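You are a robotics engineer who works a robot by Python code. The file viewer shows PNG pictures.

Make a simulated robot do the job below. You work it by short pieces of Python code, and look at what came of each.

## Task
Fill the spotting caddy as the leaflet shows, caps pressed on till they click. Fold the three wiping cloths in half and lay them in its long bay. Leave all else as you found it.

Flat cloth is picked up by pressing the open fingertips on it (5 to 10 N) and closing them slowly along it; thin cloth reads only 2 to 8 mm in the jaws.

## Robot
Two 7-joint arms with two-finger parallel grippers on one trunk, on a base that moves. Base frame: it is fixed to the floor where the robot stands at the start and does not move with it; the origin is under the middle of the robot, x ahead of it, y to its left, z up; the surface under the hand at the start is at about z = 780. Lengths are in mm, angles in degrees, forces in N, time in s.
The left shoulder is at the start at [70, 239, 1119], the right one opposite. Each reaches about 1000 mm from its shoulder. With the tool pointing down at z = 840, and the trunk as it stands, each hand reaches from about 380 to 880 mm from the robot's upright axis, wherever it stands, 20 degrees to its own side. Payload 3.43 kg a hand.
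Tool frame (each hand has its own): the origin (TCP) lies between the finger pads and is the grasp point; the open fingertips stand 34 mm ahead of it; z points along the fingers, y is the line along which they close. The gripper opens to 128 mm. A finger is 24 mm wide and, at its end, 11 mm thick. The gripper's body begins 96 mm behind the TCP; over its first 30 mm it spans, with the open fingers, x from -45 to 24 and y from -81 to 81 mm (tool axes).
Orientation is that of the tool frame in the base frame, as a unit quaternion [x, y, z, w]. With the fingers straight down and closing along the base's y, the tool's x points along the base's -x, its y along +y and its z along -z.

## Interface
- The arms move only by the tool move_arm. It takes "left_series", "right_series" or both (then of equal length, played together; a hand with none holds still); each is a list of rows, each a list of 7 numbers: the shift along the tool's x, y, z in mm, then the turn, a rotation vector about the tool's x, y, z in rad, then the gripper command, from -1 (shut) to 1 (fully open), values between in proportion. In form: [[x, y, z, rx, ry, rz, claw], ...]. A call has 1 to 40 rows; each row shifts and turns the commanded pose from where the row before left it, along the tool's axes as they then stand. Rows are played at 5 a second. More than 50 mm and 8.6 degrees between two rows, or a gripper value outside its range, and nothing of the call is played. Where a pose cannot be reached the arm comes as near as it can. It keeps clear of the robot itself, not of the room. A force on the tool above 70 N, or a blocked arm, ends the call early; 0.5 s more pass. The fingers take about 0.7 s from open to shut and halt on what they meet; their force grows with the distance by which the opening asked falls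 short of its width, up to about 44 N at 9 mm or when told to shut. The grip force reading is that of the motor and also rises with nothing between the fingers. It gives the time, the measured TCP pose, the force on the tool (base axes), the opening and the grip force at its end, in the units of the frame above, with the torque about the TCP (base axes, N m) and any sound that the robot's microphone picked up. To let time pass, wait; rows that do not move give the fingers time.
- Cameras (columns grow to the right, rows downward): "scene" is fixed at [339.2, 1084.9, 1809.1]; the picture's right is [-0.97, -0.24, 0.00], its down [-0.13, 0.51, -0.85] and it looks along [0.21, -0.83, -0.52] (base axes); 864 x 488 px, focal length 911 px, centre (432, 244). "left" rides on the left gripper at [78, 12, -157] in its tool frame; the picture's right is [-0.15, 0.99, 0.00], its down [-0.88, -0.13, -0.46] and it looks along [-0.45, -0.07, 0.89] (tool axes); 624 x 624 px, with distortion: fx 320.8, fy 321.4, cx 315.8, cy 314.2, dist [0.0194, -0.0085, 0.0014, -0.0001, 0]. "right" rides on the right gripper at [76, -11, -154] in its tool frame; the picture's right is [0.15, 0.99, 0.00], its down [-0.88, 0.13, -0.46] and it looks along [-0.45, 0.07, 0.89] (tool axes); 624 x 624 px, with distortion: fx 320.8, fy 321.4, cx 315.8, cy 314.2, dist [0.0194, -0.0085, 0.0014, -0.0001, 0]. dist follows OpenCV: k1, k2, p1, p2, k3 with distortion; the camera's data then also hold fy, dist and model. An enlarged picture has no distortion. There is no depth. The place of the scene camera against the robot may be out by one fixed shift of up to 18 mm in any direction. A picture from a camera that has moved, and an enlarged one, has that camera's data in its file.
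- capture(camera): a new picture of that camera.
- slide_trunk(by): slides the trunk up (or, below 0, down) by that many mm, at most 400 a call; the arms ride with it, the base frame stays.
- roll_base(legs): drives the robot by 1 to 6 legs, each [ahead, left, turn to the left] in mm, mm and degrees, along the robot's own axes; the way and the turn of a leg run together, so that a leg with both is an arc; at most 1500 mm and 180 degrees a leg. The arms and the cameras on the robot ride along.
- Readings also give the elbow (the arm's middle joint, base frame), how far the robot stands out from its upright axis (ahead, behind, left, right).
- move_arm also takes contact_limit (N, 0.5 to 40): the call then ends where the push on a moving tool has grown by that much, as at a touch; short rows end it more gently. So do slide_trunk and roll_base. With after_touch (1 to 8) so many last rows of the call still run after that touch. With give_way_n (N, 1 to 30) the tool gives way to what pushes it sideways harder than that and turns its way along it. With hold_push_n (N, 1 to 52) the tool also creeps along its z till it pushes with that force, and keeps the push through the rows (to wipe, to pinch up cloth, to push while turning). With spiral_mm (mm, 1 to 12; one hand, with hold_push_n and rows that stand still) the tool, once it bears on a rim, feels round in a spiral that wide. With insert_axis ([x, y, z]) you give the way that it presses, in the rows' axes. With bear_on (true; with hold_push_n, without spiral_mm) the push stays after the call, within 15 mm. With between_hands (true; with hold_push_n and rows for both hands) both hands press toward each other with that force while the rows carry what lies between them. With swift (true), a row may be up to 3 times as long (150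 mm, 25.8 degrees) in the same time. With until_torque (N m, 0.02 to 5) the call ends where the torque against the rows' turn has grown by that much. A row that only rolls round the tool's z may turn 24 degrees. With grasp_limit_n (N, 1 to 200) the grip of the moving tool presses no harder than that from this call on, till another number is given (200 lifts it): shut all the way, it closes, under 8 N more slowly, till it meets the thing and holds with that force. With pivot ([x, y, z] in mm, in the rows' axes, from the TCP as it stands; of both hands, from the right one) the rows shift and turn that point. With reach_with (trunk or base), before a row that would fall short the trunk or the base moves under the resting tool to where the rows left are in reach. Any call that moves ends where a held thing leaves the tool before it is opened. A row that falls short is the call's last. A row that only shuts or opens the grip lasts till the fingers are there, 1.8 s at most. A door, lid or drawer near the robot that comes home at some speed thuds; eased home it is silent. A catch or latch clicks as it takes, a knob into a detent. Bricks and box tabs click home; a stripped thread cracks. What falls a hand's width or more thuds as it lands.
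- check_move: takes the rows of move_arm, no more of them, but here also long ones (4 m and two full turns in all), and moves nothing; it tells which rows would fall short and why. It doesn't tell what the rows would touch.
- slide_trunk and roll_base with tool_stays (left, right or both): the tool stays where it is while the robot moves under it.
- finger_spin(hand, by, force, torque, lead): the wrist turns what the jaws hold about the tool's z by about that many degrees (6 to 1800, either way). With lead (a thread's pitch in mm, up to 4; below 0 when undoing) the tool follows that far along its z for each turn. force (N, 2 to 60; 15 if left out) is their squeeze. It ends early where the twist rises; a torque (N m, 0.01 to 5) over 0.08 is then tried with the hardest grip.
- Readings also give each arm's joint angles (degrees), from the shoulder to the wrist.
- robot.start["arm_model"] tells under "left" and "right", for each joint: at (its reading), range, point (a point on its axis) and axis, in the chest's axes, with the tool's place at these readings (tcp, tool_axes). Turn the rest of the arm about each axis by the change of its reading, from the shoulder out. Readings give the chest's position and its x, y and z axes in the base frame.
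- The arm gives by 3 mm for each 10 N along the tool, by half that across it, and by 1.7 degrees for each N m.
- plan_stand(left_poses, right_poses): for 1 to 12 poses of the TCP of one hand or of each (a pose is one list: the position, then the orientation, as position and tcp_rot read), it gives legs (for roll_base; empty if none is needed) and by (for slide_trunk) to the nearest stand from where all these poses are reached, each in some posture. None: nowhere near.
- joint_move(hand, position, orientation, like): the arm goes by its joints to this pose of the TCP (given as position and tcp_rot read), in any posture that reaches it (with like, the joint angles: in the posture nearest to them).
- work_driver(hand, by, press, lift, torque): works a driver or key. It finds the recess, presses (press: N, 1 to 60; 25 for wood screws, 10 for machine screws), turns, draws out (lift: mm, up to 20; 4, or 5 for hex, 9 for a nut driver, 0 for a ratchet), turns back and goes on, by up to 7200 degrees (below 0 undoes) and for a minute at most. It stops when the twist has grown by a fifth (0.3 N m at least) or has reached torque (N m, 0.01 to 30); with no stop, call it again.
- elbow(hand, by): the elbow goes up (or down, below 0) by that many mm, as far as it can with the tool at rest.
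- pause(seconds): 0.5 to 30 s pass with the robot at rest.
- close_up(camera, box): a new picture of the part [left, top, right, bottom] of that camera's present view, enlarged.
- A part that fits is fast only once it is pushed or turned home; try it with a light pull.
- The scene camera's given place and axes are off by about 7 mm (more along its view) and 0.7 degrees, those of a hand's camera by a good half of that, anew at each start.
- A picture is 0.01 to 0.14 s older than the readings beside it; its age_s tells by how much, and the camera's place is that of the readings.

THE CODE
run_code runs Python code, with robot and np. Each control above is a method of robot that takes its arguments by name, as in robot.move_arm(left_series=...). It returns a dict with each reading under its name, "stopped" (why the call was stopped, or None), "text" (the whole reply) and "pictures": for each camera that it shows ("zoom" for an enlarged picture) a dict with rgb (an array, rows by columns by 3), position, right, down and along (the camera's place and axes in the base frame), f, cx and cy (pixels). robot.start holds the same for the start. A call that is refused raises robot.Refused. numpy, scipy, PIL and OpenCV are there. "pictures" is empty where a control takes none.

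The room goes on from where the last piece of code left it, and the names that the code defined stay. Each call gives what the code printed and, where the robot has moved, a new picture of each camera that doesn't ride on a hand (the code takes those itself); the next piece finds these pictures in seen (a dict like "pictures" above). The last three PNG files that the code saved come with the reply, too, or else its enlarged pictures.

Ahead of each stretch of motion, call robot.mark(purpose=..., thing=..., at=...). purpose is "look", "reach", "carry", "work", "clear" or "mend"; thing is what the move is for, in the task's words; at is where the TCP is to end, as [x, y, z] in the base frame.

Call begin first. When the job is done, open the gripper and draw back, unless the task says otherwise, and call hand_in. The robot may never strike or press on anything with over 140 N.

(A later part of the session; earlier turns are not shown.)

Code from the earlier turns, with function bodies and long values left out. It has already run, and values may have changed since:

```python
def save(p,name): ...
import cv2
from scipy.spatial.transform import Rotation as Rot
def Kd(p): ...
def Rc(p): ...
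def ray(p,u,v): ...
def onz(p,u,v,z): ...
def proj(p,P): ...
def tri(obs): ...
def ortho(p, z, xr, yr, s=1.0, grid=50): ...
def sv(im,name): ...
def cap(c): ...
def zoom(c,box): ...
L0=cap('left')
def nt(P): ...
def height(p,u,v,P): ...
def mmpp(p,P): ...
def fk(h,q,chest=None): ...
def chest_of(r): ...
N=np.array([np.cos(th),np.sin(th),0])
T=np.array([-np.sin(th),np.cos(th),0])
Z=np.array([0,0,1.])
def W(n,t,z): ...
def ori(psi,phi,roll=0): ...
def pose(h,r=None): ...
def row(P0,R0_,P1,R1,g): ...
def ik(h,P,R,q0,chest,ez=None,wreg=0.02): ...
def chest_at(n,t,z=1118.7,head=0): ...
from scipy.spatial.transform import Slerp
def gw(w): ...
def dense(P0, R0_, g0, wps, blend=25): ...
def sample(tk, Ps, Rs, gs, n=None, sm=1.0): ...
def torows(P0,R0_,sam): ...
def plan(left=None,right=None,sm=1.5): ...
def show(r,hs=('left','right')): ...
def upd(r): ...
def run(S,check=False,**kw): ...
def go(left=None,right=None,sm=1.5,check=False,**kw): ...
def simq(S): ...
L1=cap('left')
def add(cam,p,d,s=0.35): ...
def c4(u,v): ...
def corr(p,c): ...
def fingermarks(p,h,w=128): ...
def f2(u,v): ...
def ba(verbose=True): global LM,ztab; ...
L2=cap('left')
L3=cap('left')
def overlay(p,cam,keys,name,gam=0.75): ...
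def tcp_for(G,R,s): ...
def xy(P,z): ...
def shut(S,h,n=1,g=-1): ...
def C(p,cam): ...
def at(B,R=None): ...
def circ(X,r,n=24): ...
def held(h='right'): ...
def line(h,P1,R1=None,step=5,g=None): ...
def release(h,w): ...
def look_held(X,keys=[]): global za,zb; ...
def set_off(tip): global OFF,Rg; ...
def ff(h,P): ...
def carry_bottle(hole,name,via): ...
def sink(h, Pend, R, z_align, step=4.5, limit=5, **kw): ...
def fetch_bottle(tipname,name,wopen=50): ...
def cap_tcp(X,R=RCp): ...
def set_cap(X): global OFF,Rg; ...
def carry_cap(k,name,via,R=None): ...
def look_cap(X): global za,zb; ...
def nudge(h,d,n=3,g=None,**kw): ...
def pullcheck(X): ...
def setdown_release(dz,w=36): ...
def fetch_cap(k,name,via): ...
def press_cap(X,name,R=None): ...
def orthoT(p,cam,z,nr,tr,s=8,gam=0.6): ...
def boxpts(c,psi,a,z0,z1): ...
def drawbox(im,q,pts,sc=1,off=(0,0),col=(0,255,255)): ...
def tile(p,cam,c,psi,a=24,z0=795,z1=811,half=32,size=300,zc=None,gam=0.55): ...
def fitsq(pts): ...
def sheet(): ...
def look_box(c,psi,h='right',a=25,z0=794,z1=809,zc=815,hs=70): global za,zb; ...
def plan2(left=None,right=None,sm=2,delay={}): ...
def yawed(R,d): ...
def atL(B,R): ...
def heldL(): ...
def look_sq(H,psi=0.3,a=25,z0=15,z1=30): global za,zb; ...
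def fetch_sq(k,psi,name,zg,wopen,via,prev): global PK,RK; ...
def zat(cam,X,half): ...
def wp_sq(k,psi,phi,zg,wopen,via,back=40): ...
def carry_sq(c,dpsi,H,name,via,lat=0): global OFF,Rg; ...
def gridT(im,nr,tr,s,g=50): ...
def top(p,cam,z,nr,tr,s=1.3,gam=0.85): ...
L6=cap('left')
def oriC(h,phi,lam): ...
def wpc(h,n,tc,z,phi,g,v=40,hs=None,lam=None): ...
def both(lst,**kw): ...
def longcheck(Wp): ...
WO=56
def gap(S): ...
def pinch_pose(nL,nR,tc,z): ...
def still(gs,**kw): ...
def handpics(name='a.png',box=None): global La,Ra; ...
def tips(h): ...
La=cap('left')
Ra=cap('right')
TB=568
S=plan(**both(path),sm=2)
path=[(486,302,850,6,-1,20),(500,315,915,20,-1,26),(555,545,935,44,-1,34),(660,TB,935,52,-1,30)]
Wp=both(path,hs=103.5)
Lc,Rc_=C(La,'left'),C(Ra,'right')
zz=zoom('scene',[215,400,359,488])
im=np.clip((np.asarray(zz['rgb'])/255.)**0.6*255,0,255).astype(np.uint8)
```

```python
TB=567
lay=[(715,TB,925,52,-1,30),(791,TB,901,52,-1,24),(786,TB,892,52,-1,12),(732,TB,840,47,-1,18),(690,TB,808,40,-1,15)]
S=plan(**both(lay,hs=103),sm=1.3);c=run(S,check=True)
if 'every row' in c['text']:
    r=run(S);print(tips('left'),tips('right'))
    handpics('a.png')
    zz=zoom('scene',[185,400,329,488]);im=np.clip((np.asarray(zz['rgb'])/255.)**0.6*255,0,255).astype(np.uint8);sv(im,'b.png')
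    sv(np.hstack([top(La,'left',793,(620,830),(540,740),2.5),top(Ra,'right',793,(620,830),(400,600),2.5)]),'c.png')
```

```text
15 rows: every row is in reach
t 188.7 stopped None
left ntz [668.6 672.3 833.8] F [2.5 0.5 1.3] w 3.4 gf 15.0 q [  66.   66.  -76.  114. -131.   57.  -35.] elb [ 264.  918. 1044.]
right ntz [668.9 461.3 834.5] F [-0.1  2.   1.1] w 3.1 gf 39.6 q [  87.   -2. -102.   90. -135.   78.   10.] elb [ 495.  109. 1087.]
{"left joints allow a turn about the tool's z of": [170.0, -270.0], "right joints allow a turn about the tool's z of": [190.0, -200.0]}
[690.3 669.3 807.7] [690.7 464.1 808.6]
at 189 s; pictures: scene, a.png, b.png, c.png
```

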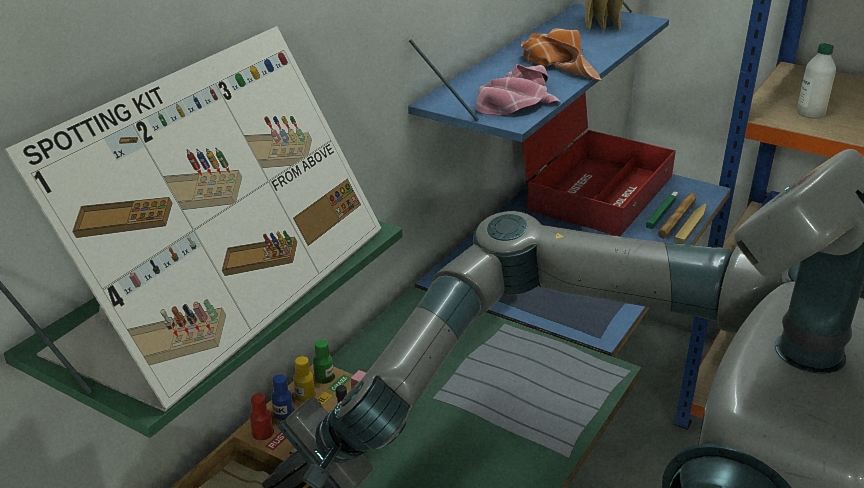

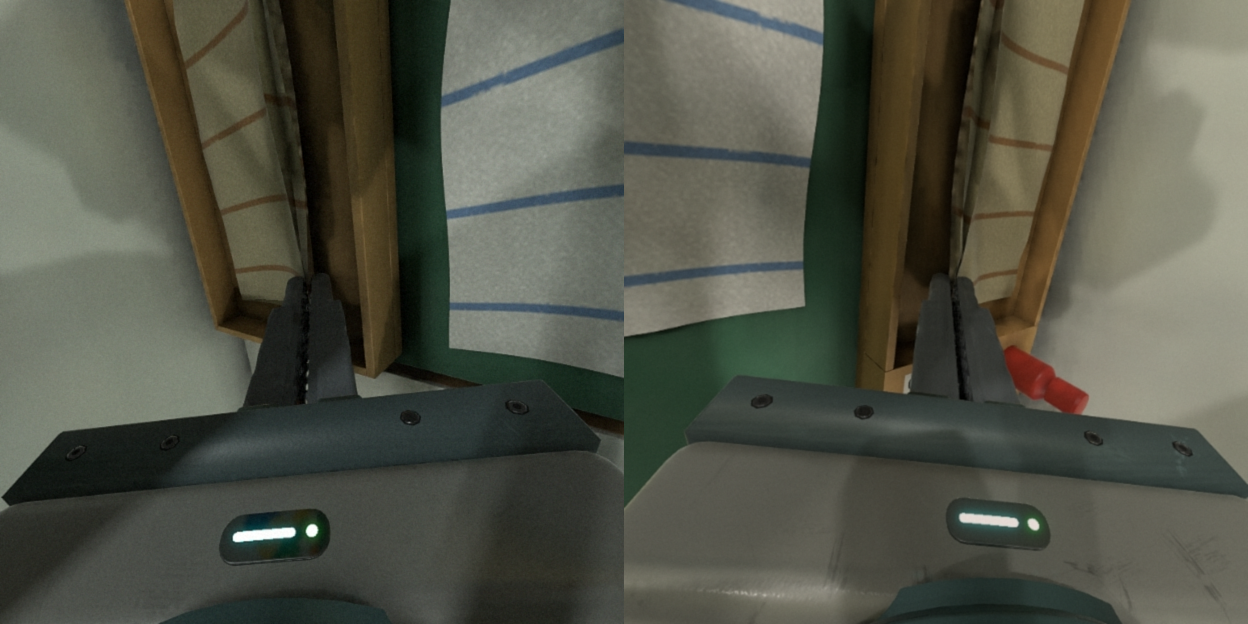

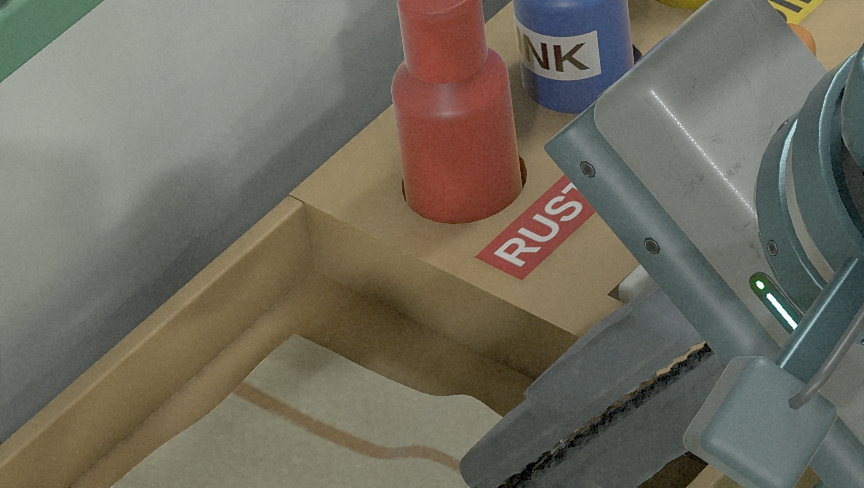

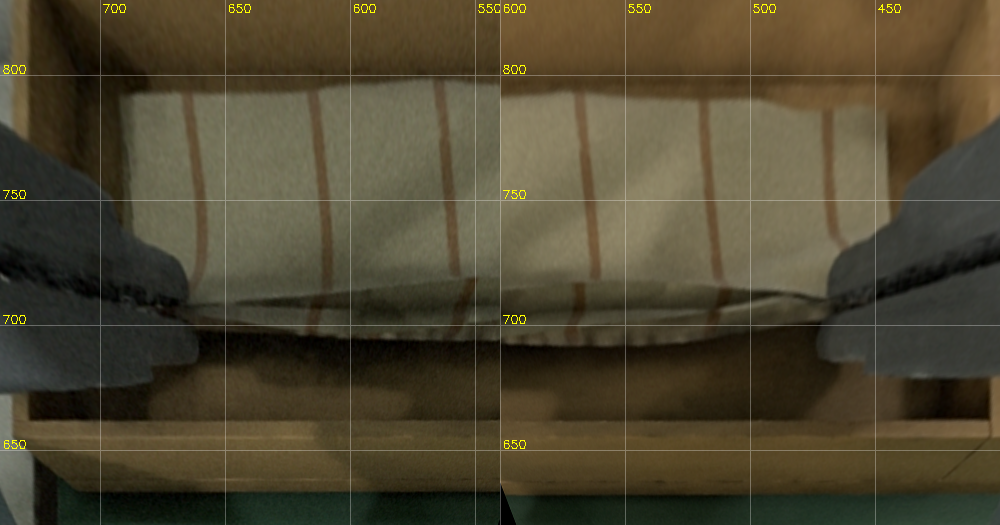

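```python
robot.mark(purpose='clear',thing='yellow wiping cloth',at=list(wpc('right',635,TB,875,40,0)[0]))
still([gw(15)])
r=go(**both([(668,TB,834,40,gw(16),14),(632,TB,880,38,gw(30),25)],hs=103),sm=1.5)
def baypics(z=793):
    handpics('a.png')
    zz=zoom('scene',[165,400,329,488]);im=np.clip((np.asarray(zz['rgb'])/255.)**0.6*255,0,255).astype(np.uint8);sv(im,'b.png')
    sv(np.hstack([top(La,'left',z,(620,830),(540,740),2.5,0.65),top(Ra,'right',z,(620,830),(400,600),2.5,0.65)]),'c.png')
baypics()
```

```text
t 189.4 stopped None
left ntz [668.6 672.6 833.4] F [2.2 0.6 1.5] w 14.6 gf 0.1 q [  66.   66.  -76.  114. -131.   57.  -35.] elb [ 264.  918. 1044.]
right ntz [669.1 461.8 834.1] F [-0.3  2.   1.4] w 15.1 gf 0.0 q [  87.   -2. -102.   90. -135.   78.   10.] elb [ 495.  109. 1086.]
{'left_mean force': [2.31, -0.22, 1.62], 'right_mean force': [0.3, 1.93, 1.32], "left joints allow a turn about the tool's z of": [170.0, -270.0], "right joints allow a turn about the tool's z of": [190.0, -200.0]}
t 191.3 stopped None
left ntz [610.1 673.  907.2] F [2.2 0.2 1.2] w 28.3 gf 0.0 q [  71.   72.  -72.  125. -123.   66.  -34.] elb [ 230.  938. 1077.]
right ntz [610.9 460.4 907.2] F [-0.5  1.6  0.6] w 28.3 gf 0.1 q [  92.   -2.  -96.  101. -128.   87.   13.] elb [ 497.  103. 1132.]
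{"left joints allow a turn about the tool's z of": [140.0, -210.0], "right joints allow a turn about the tool's z of": [190.0, -200.0]}
at 191 s; pictures: scene, a.png, b.png, c.png
```

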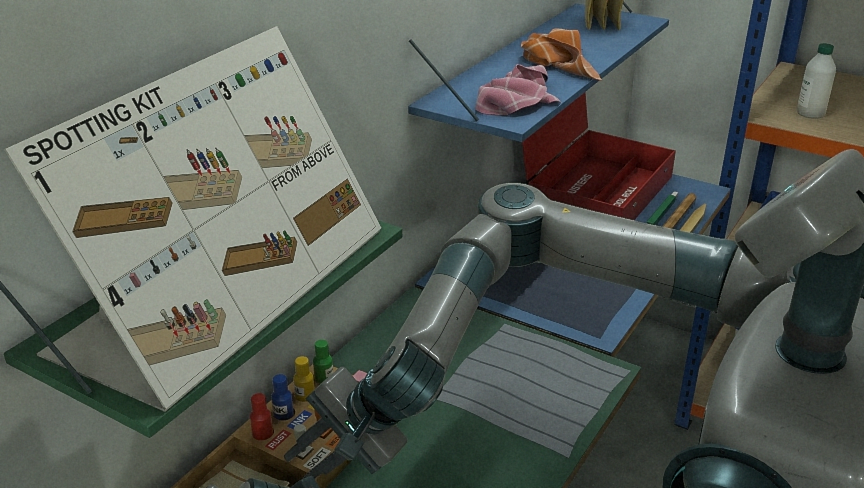

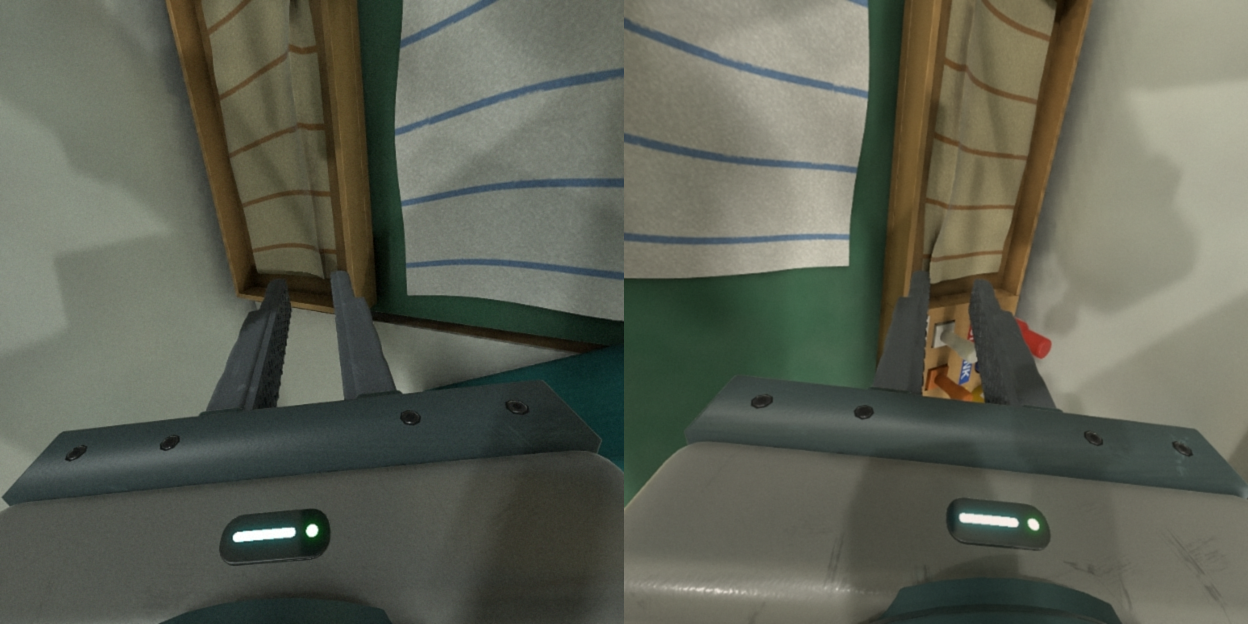

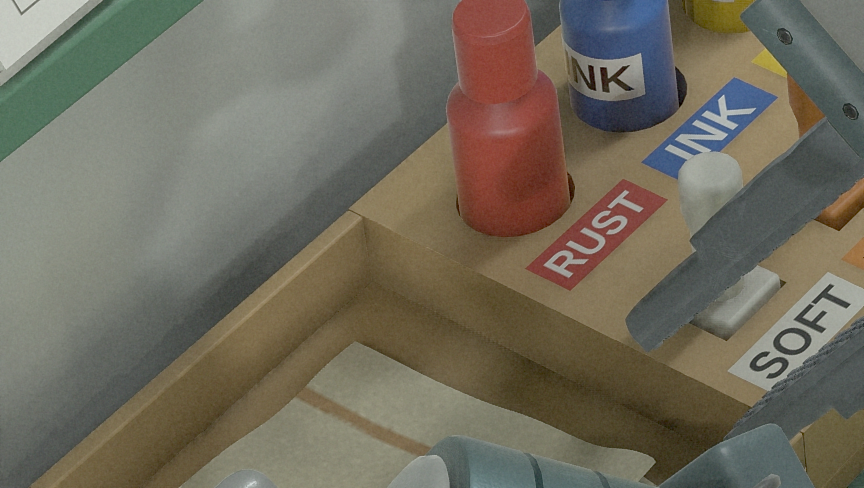

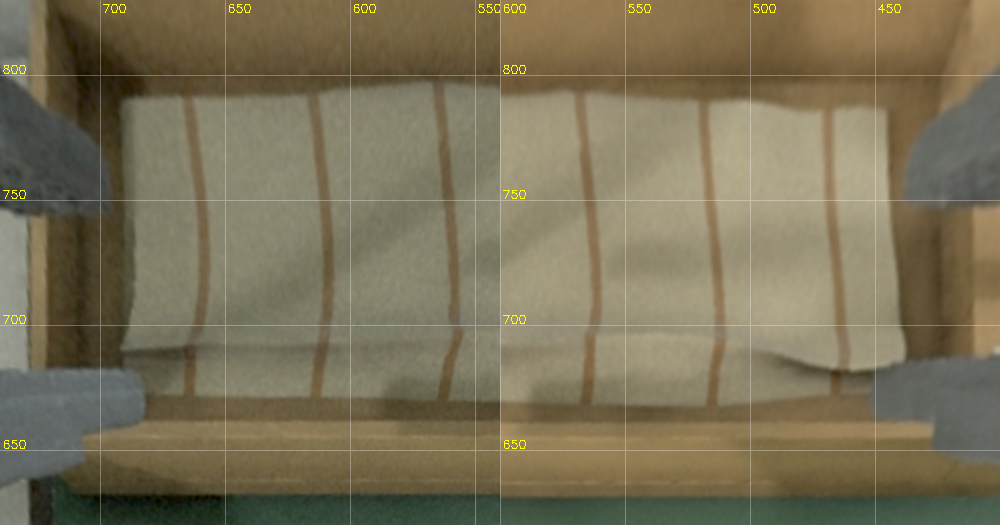

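```python
Wp=both([(540,578,868,16,gw(50),32),(483,581,825,0,gw(WO),30)])
robot.mark(purpose='reach',thing='white wiping cloth',at=list(Wp['right'][-1][0]))
S=plan(**Wp,sm=2);print(gap(S).min());c=run(S,check=True)
def clothpics(tc):
    handpics('a.png')
    sv(np.hstack([top(La,'left',781,(330,640),(tc-30,tc+170),2.2),top(Ra,'right',781,(330,640),(tc-170,tc+30),2.2)]),'b.png')
if 'every row' in c['text']:
    run(S);clothpics(581)
```

```text
31.0
8 rows: every row is in reach
t 193.3 stopped None
left ntz [483.  687.5 858.7] F [ 1.4 -0.1  0.6] w 57.2 gf 0.1 q [ 75.  72. -76. 122. -91.  88. -41.] elb [ 232.  938. 1084.]
right ntz [482.7 474.1 858.6] F [ 0.2 -0.3 -0.2] w 57.1 gf 0.0 q [ 84.  -3. -86.  96. -97.  90.   8.] elb [ 494.  114. 1072.]
{"left joints allow a turn about the tool's z of": [130.0, -210.0], "right joints allow a turn about the tool's z of": [170.0, -180.0]}
at 193 s; pictures: scene, a.png, b.png
```

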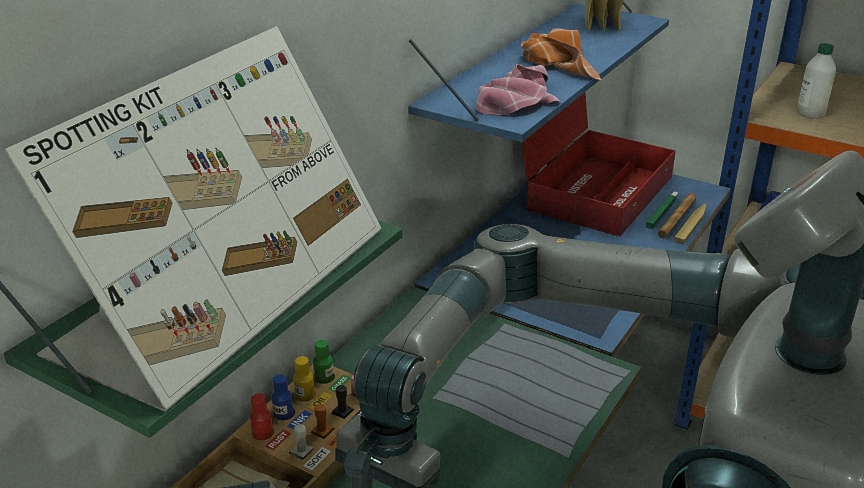

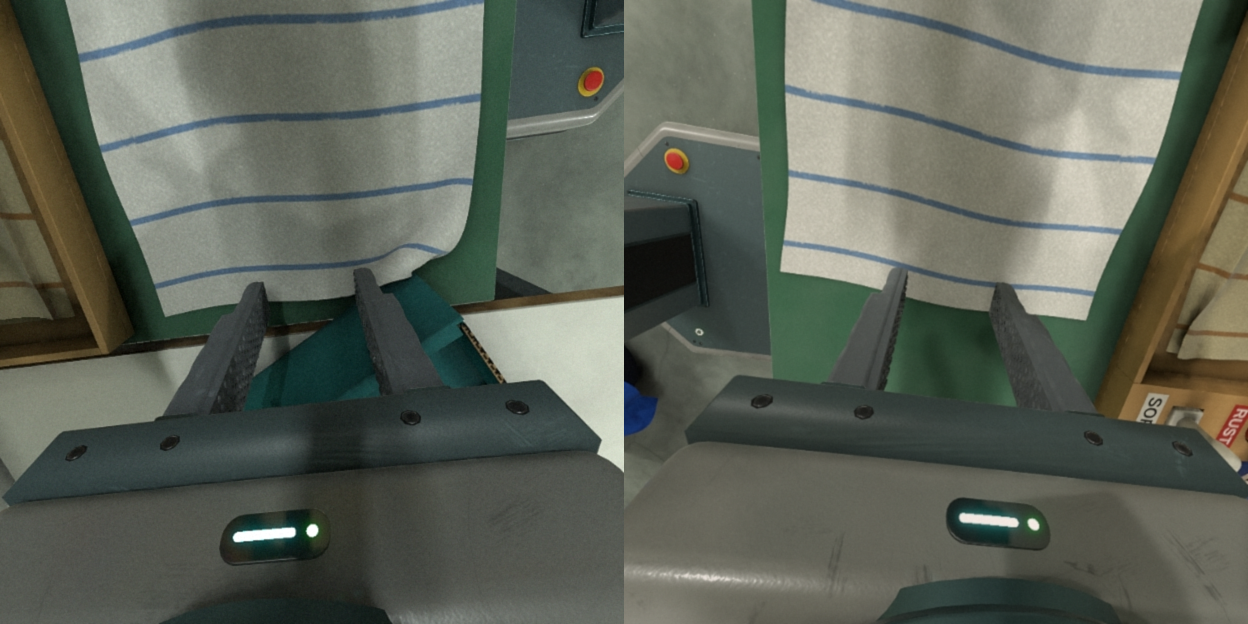

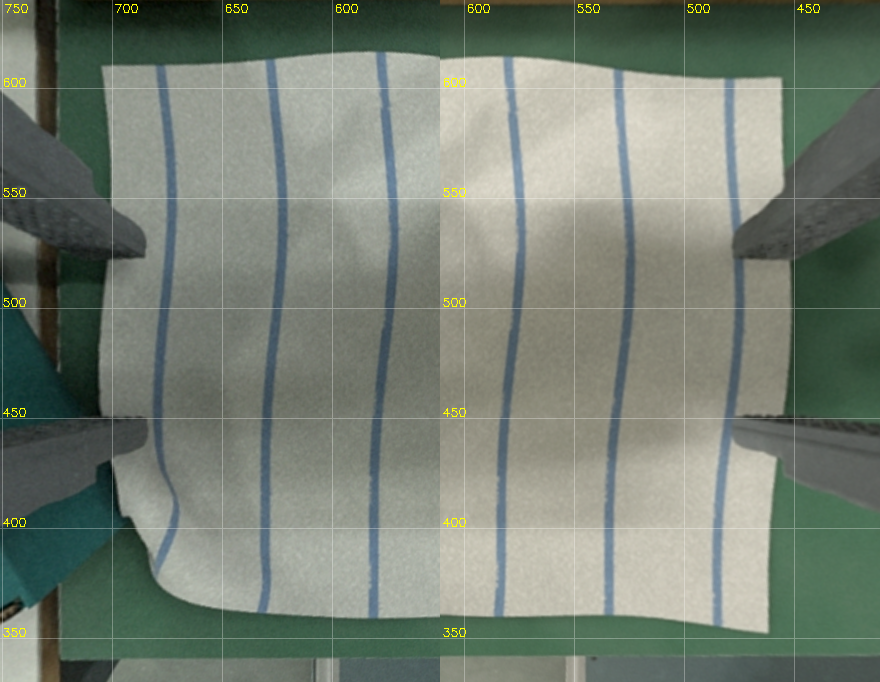

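```python
def bright(p,g=0.6): return np.clip((np.asarray(p['rgb'])/255.)**g*255,0,255).astype(np.uint8)
Lz=zoom('left',[360,200,500,340]);Lz2=zoom('left',[220,220,540,440])
sv(np.hstack([bright(Lz),bright(Lz2)]),'a.png')
Rw=cap('right')
print(proj(C(Rw,'right'),[W(400,690,785),W(400,650,785)]))
for nm,p in [('L0',L0),('L2',L2),('L3',L3),('L6',L6),('L1',L1)]: print(nm,proj(C(p,'left'),[W(400,700,785),W(500,760,785)]).round(0).tolist())
```

```text
[[ 231.  -135.1]
 [ 226.7  -37.3]]
L0 [[700.0, 258.0], [687.0, 341.0]]
L2 [[753.0, -69.0], [821.0, 10.0]]
L3 [[-3317.0, 43248.0], [535.0, -69.0]]
L6 [[43.0, 2403.0], [650.0, -222.0]]
L1 [[673.0, -165.0], [658.0, -83.0]]
at 193 s; pictures: a.png
```

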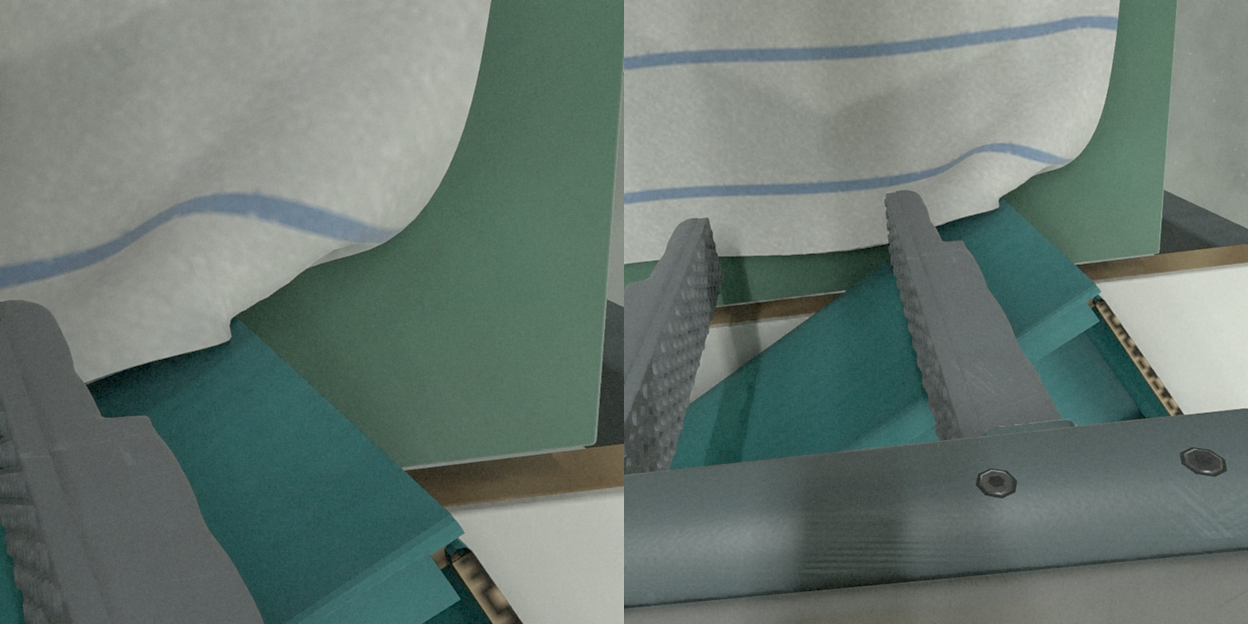

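```python
La_w=La
nr,tr=(300,860),(560,1100)
ims=[top(p,'left',780,nr,tr,1.0,0.7) for p in (L1,L3,L6,La_w)]
sv(np.vstack([np.hstack(ims[:2]),np.hstack(ims[2:])]),'a.png')
sv(np.hstack([bright(L6,0.7),bright(L3,0.7)]),'b.png')
q=C(Lz,'left')
print('corner',nt(onz(q,235,318,780)))
o,w=ray(q,462,532);B0=onz(q,235,318,780);print('top z',height(q,462,532,B0),[nt(onz(q,462,532,z)) for z in (800,830,860,890)])
q2=C(Lz2,'left');print('edge',nt(onz(q2,686-624,408,780)),nt(onz(q2,888-624,265,780)))
```

```text
corner [404.2 692.5 780. ]
top z 877.287976122211 [array([371.4, 729.5, 800. ]), array([384.2, 715.2, 830. ]), array([397. , 700.9, 860. ]), array([409.8, 686.6, 890. ])]
edge [550.6 774.6 780. ] [451.6 715.6 780. ]
at 193 s; pictures: a.png, b.png
```

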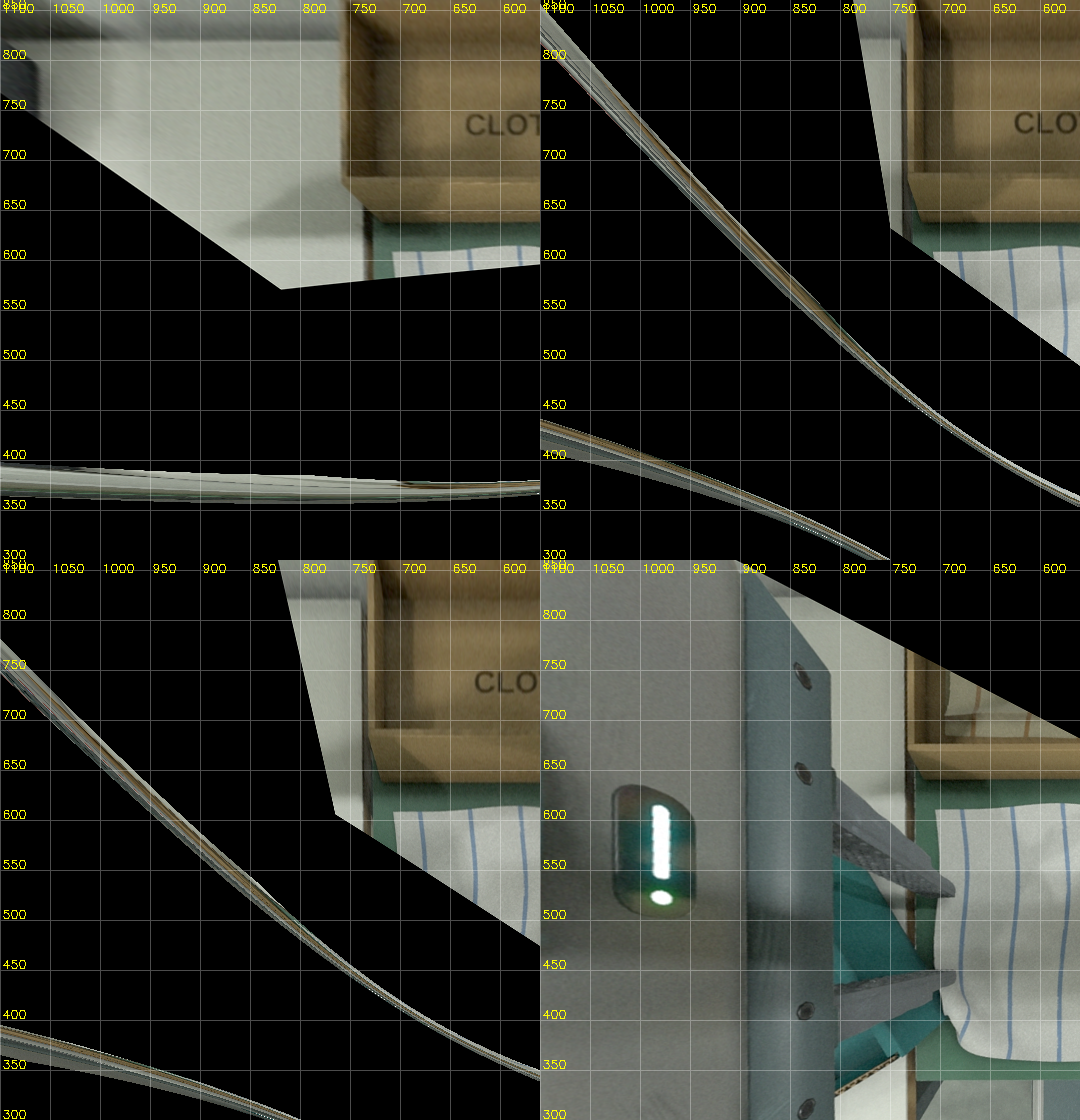

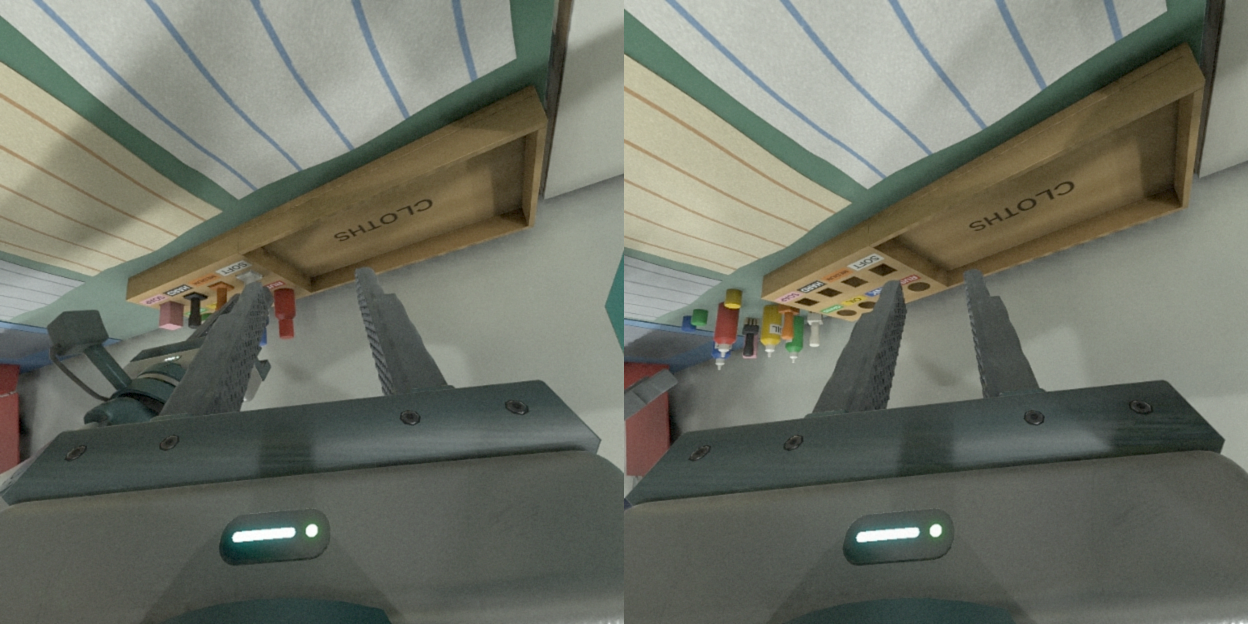

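```python
PLn,RLn=pose('left'); cw=C(La_w,'left'); MP=RLn.T@(np.array(cw['position'])-PLn); MR=Rc(cw)@RLn
def vcam(P,R):
    q=dict(cw); q['position']=P+R@MP; q['right'],q['down'],q['along']=MR@R.T; return q
c191=vcam(W(610.1,673,907.2),oriC('left',38,5)); c185=vcam(W(634.6,674.6,951.5),oriC('left',52,5)); c188=vcam(W(668.6,672.3,833.8),oriC('left',40,5))
print('191',[nt(onz(c191,u,v,780)) for u,v in [(440,387),(624,343)]])
print('185',[nt(onz(c185,u,v,780)) for u,v in [(558,388),(624,391)]],[nt(onz(c185,u,v,877)) for u,v in [(558,388),(624,391)]])
c6=C(L6,'left');o,w=ray(c6,606,305);print('L6 ray',[nt(o+w*s).round(0) for s in (100,150,200,250,300,350,400)])
for s in (100,150,200,250,300,350,400): print(s,'in L3',proj(C(L3,'left'),o+w*s).round(0),'in L1',proj(C(L1,'left'),o+w*s).round(0),'now',proj(cw,o+w*s).round(0),'191',proj(c191,o+w*s).round(0),'185',proj(c185,o+w*s).round(0))
sv(np.hstack([bright(zoom('left',[0,330,160,520])),bright(zoom('left',[430,280,624,500]))]),'a.png')
sv(np.hstack([bright(L1,0.8),bright(L2,0.8)]),'b.png')
```

```text
191 [array([579.5, 791.8, 780. ]), array([467.4, 722. , 780. ])]
185 [array([559.5, 779.7, 780. ]), array([523.2, 764.9, 780. ])] [array([534.8, 716.8, 877. ]), array([511.8, 707.4, 877. ])]
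L6 ray [array([487., 672., 985.]), array([534., 684., 976.]), array([582., 696., 967.]), array([630., 708., 957.]), array([677., 721., 948.]), array([725., 733., 938.]), array([772., 745., 929.])]
100 in L3 [[690. 258.]] in L1 [[649. 126.]] now [[259. 493.]] 191 [[587. 589.]] 185 [[686. 573.]]
150 in L3 [[670. 274.]] in L1 [[591. 152.]] now [[ 77. 513.]] 191 [[366. 473.]] 185 [[446. 443.]]
200 in L3 [[662. 281.]] in L1 [[550. 171.]] now [[-41. 525.]] 191 [[279. 428.]] 185 [[359. 396.]]
250 in L3 [[657. 285.]] in L1 [[520. 184.]] now [[-121.  532.]] 191 [[233. 404.]] 185 [[315. 372.]]
300 in L3 [[654. 287.]] in L1 [[497. 195.]] now [[-175.  535.]] 191 [[204. 389.]] 185 [[288. 358.]]
350 in L3 [[652. 289.]] in L1 [[479. 203.]] now [[-213.  536.]] 191 [[185. 379.]] 185 [[270. 348.]]
400 in L3 [[650. 290.]] in L1 [[464. 210.]] now [[-239.  536.]] 191 [[170. 372.]] 185 [[257. 341.]]
at 193 s; pictures: a.png, b.png
```

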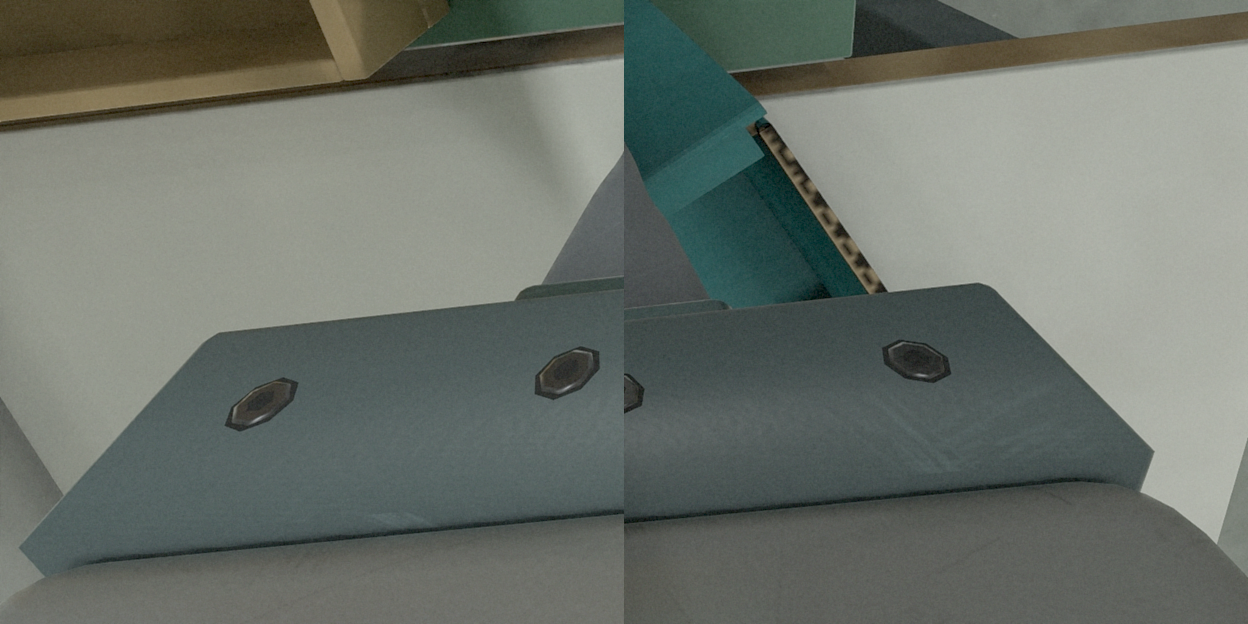

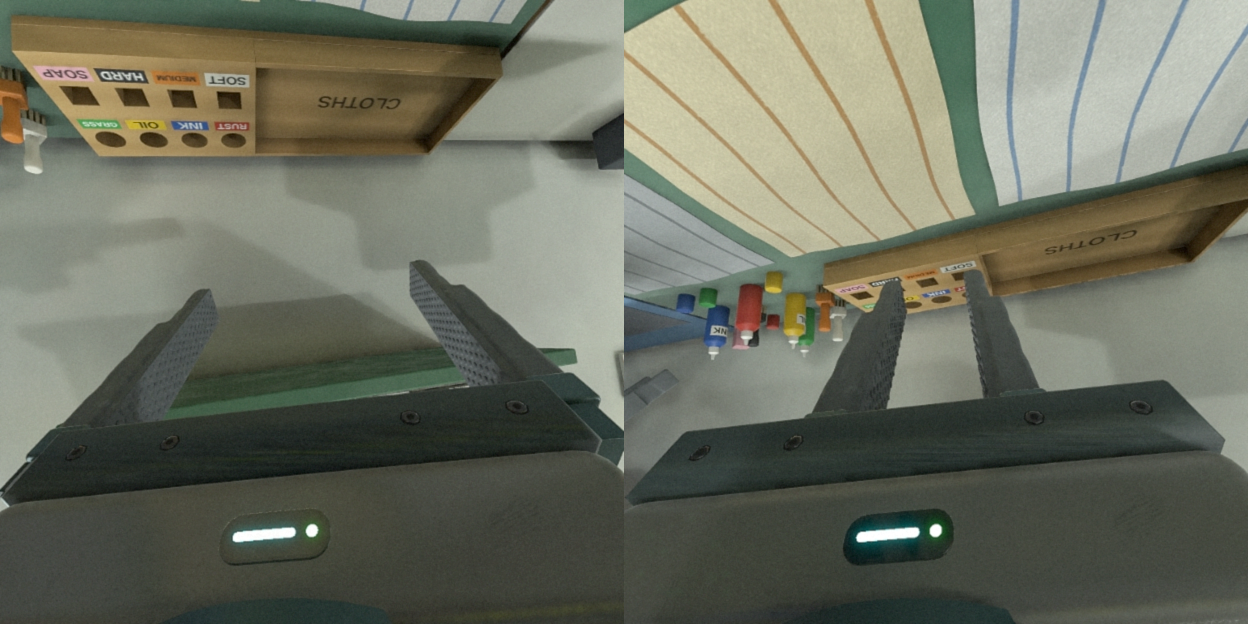

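```python
Rlook=ori(76,88,180); Plook=W(385,500,925)
robot.mark(purpose='mend',thing='teal box on the next table (look)',at=list(Plook))
S=plan(right=[(W(450,480,890),Slerp([0,1],Rot.from_matrix(np.array([pose('right')[1],Rlook])))(0.35).as_matrix(),gw(57),35),(Plook,Rlook,gw(57),35)],sm=2)
c=run(S,check=True);simq(S)
print(gap({'left':[(*pose('left'),0)]*len(S['right']),'right':S['right']}))
```

```text
14 rows: every row is in reach
right 0 [ 83.  -2. -86.  97. -98.  88.   9.] 0.0 elb [ 495.  110. 1068.] wr [ 479.  446. 1095.]
right 4 [  75.    9.  -79.  116. -113.   74.   19.] 0.0 elb [ 485.   28. 1012.] wr [ 433.  354. 1087.]
right 8 [  58.   16.  -74.  130. -138.   58.   25.] 0.0 elb [431. -23. 901.] wr [ 379.  288. 1024.]
right 12 [  36.   17.  -70.  133. -161.   39.   24.] 0.0 elb [326. -30. 786.] wr [331. 271. 940.]
right 13 [  34.   16.  -69.  132. -162.   37.   24.] 0.0 elb [316. -29. 778.] wr [328. 271. 933.]
[ 36.  52.  75.  99. 122. 131. 126. 123. 121. 119. 119. 115. 112. 111.]
at 193 s; pictures: scene
```

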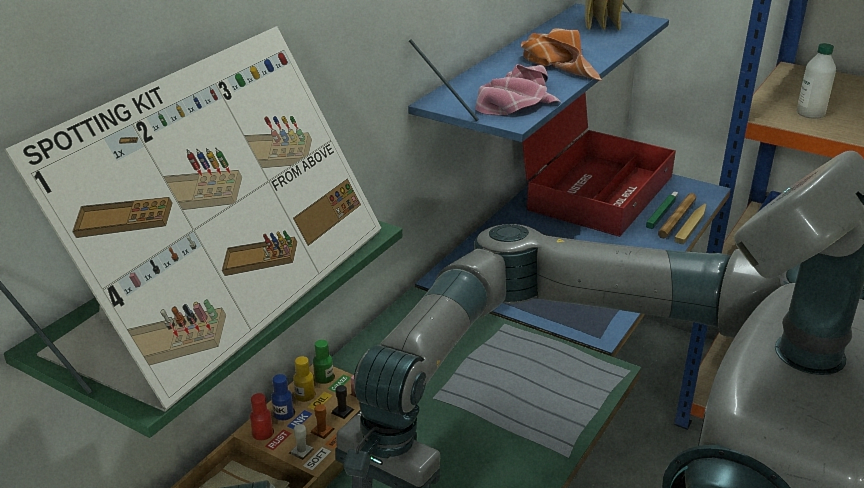

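```python
for psi,phi,wr in [(62,70,(380,320,1050)),(55,70,(360,340,1050))]:
    Rlook=ori(psi,phi); Plook=W(*wr)+235*Rlook[:,2]
    S=plan(right=[(W(470,460,890),Slerp([0,1],Rot.from_matrix(np.array([pose('right')[1],Rlook])))(0.25).as_matrix(),gw(80),35),(Plook,Rlook,1,35)],sm=2)
    print(nt(Plook));c=run(S,check=True);simq(S)
    print(gap({'left':[(*pose('left'),0)]*len(S['right']),'right':S['right']}))
```

```text
[483.7 515.  969.6]
25 rows: every row is in reach
right 0 [ 84.  -3. -87.  96. -98.  90.   7.] 0.0 elb [ 494.  117. 1074.] wr [ 477.  454. 1095.]
right 4 [  90.   -4.  -91.  107. -106.   91.   -2.] 0.0 elb [ 496.  122. 1114.] wr [ 412.  449. 1108.]
right 8 [  95.   -5.  -97.  116. -118.   89.  -13.] 0.0 elb [ 494.  129. 1154.] wr [ 356.  434. 1103.]
right 12 [ 101.   -5. -103.  123. -133.   85.  -25.] 0.0 elb [ 489.  132. 1188.] wr [ 325.  409. 1087.]
right 16 [ 105.   -4. -111.  128. -150.   77.  -37.] 0.0 elb [ 484.  120. 1218.] wr [ 320.  374. 1067.]
right 20 [  79.    8.  -92.  130. -164.   74.  -89.] 0.2 elb [ 491.   34. 1036.] wr [ 345.  339. 1053.]
right 24 [  78.   13.  -91.  127. -164.   56. -110.] 0.0 elb [ 486.   -1. 1032.] wr [ 380.  319. 1050.]
[31. 34. 44. 59. 76. 83. 79. 75. 72. 71. 71. 73. 75. 79. 84. 89. 94. 97. 90. 82. 75. 68. 61. 56. 55.]
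[486.7 520.9 969.6]
24 rows: right hand would fall short: row 22, 23 (row 22: joint 5 at its end (1 is at the shoulder); short by 5.0 mm and 7.0 degrees; another posture of the arm reaches the last pose; with reach_with the robot looks for a place from which the rows are in reach)
right 0 [ 84.  -3. -87.  96. -98.  90.   7.] 0.0 elb [ 494.  117. 1074.] wr [ 477.  454. 1095.]
right 4 [  90.   -4.  -91.  106. -106.   91.   -2.] 0.0 elb [ 496.  126. 1117.] wr [ 411.  453. 1109.]
right 8 [  96.   -6.  -97.  115. -117.   91.  -13.] 0.0 elb [ 491.  140. 1159.] wr [ 354.  443. 1104.]
right 12 [ 102.   -7. -104.  122. -131.   87.  -25.] 0.0 elb [ 484.  148. 1197.] wr [ 320.  423. 1087.]
right 16 [ 107.   -7. -112.  127. -149.   80.  -37.] 0.0 elb [ 478.  142. 1230.] wr [ 314.  389. 1067.]
right 20 [  88.    5.  -99.  128. -164.   75.  -82.] 5.4 elb [ 499.   59. 1095.] wr [ 339.  355. 1058.]
right 23 [  52.    4.  -67.  128. -164.   75. -138.] 0.9 elb [417.  63. 864.] wr [ 360.  339. 1051.]
[31. 33. 43. 58. 75. 80. 75. 70. 66. 64. 64. 65. 68. 71. 76. 81. 86. 91. 83. 75. 67. 60. 55. 53.]
at 193 s; pictures: scene
```

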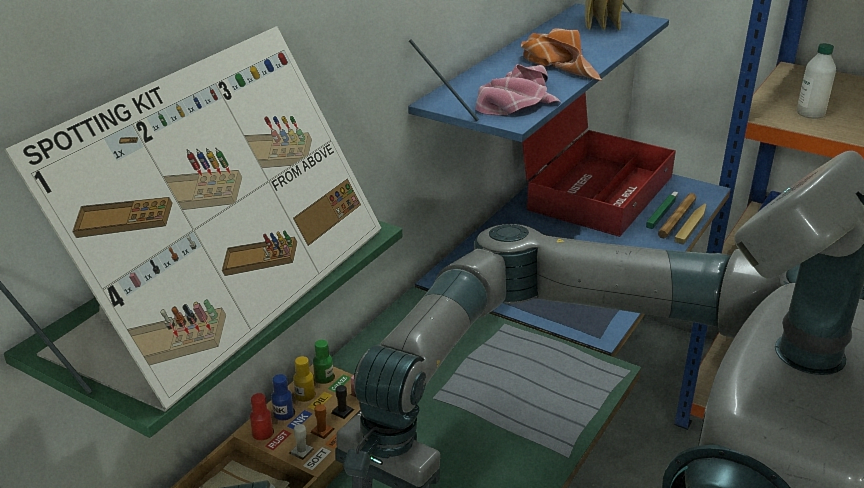

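```python
Rlook=ori(98,65,90); Plook=W(440,300,1025)+235*Rlook[:,2]
S=plan(right=[(Plook,Rlook,gw(57),35)],sm=2)
print(nt(Plook));c=run(S,check=True);simq(S)
print(gap({'left':[(*pose('left'),0)]*len(S['right']),'right':S['right']}))
```

```text
[410.4 510.9 925.7]
18 rows: every row is in reach
right 0 [ 83.  -3. -86.  97. -98.  89.   7.] 0.0 elb [ 495.  114. 1071.] wr [ 478.  451. 1095.]
right 4 [  83.    3.  -86.  110. -109.   79.   -4.] 0.0 elb [ 497.   74. 1066.] wr [ 431.  405. 1095.]
right 8 [  80.    9.  -87.  120. -121.   66.  -20.] 0.0 elb [ 493.   28. 1048.] wr [ 407.  354. 1079.]
right 12 [  78.   15.  -89.  123. -126.   47.  -43.] 0.0 elb [ 484.  -15. 1033.] wr [ 412.  315. 1052.]
right 16 [  83.   17.  -98.  120. -117.   21.  -71.] 0.0 elb [ 485.  -33. 1065.] wr [ 438.  299. 1027.]
right 17 [  84.   17.  -99.  120. -116.   19.  -73.] 0.0 elb [ 486.  -33. 1072.] wr [ 440.  299. 1025.]
[ 33.  41.  57.  75.  95. 101. 100. 101. 103. 104. 107. 109. 109. 107. 106. 106. 105. 104.]
at 193 s; pictures: scene
```

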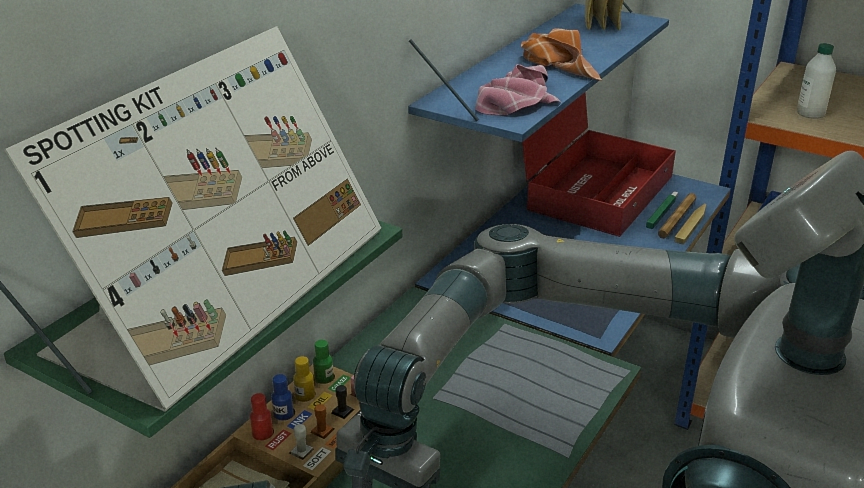

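```python
robot.mark(purpose='look',thing='teal box on the next table',at=list(Plook))
r=go(right=[(Plook,Rlook,gw(110),35)],sm=2)
RB1=cap('right')
def upright(p,cam,head,elev,f=520,size=(1100,800),gam=0.75):
    a,e=np.radians(head),np.radians(elev); al=(np.cos(a)*N+np.sin(a)*T)*np.cos(e)+Z*np.sin(e); ri=np.sin(a)*N-np.cos(a)*T; dn=np.cross(al,ri)
    q=C(p,cam); u,v=np.meshgrid(np.arange(size[0]),np.arange(size[1]))
    D=al+((u.ravel()-size[0]/2)/f)[:,None]*ri+((v.ravel()-size[1]/2)/f)[:,None]*dn
    uv=proj(q,q['position']+D*100); bad=(D@q['along']/np.linalg.norm(D,axis=1))<0.55; uv[bad]=-10
    uv=uv.reshape(size[1],size[0],2).astype(np.float32)
    im=cv2.remap(bright(p,gam),uv[...,0],uv[...,1],cv2.INTER_CUBIC)
    return {'rgb':im,'position':q['position'],'right':ri,'down':dn,'along':al,'f':f,'cx':size[0]/2,'cy':size[1]/2}
U1=upright(RB1,'right',85,-12);save(RB1,'a.png');save(U1,'b.png');print(nt(U1['position']))
```

```text
t 197.5 stopped None
right ntz [411.5 511.  925.6] F [ 0.3  0.6 -2. ] w 110.2 gf 0.0 q [  83.   17.  -97.  120. -116.   21.  -74.] elb [ 485.  -36. 1059.]
{"right joints allow a turn about the tool's z of": [280.0, -150.0]}
[349.6 343.7 978.1]
at 197 s; pictures: scene, a.png, b.png
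```

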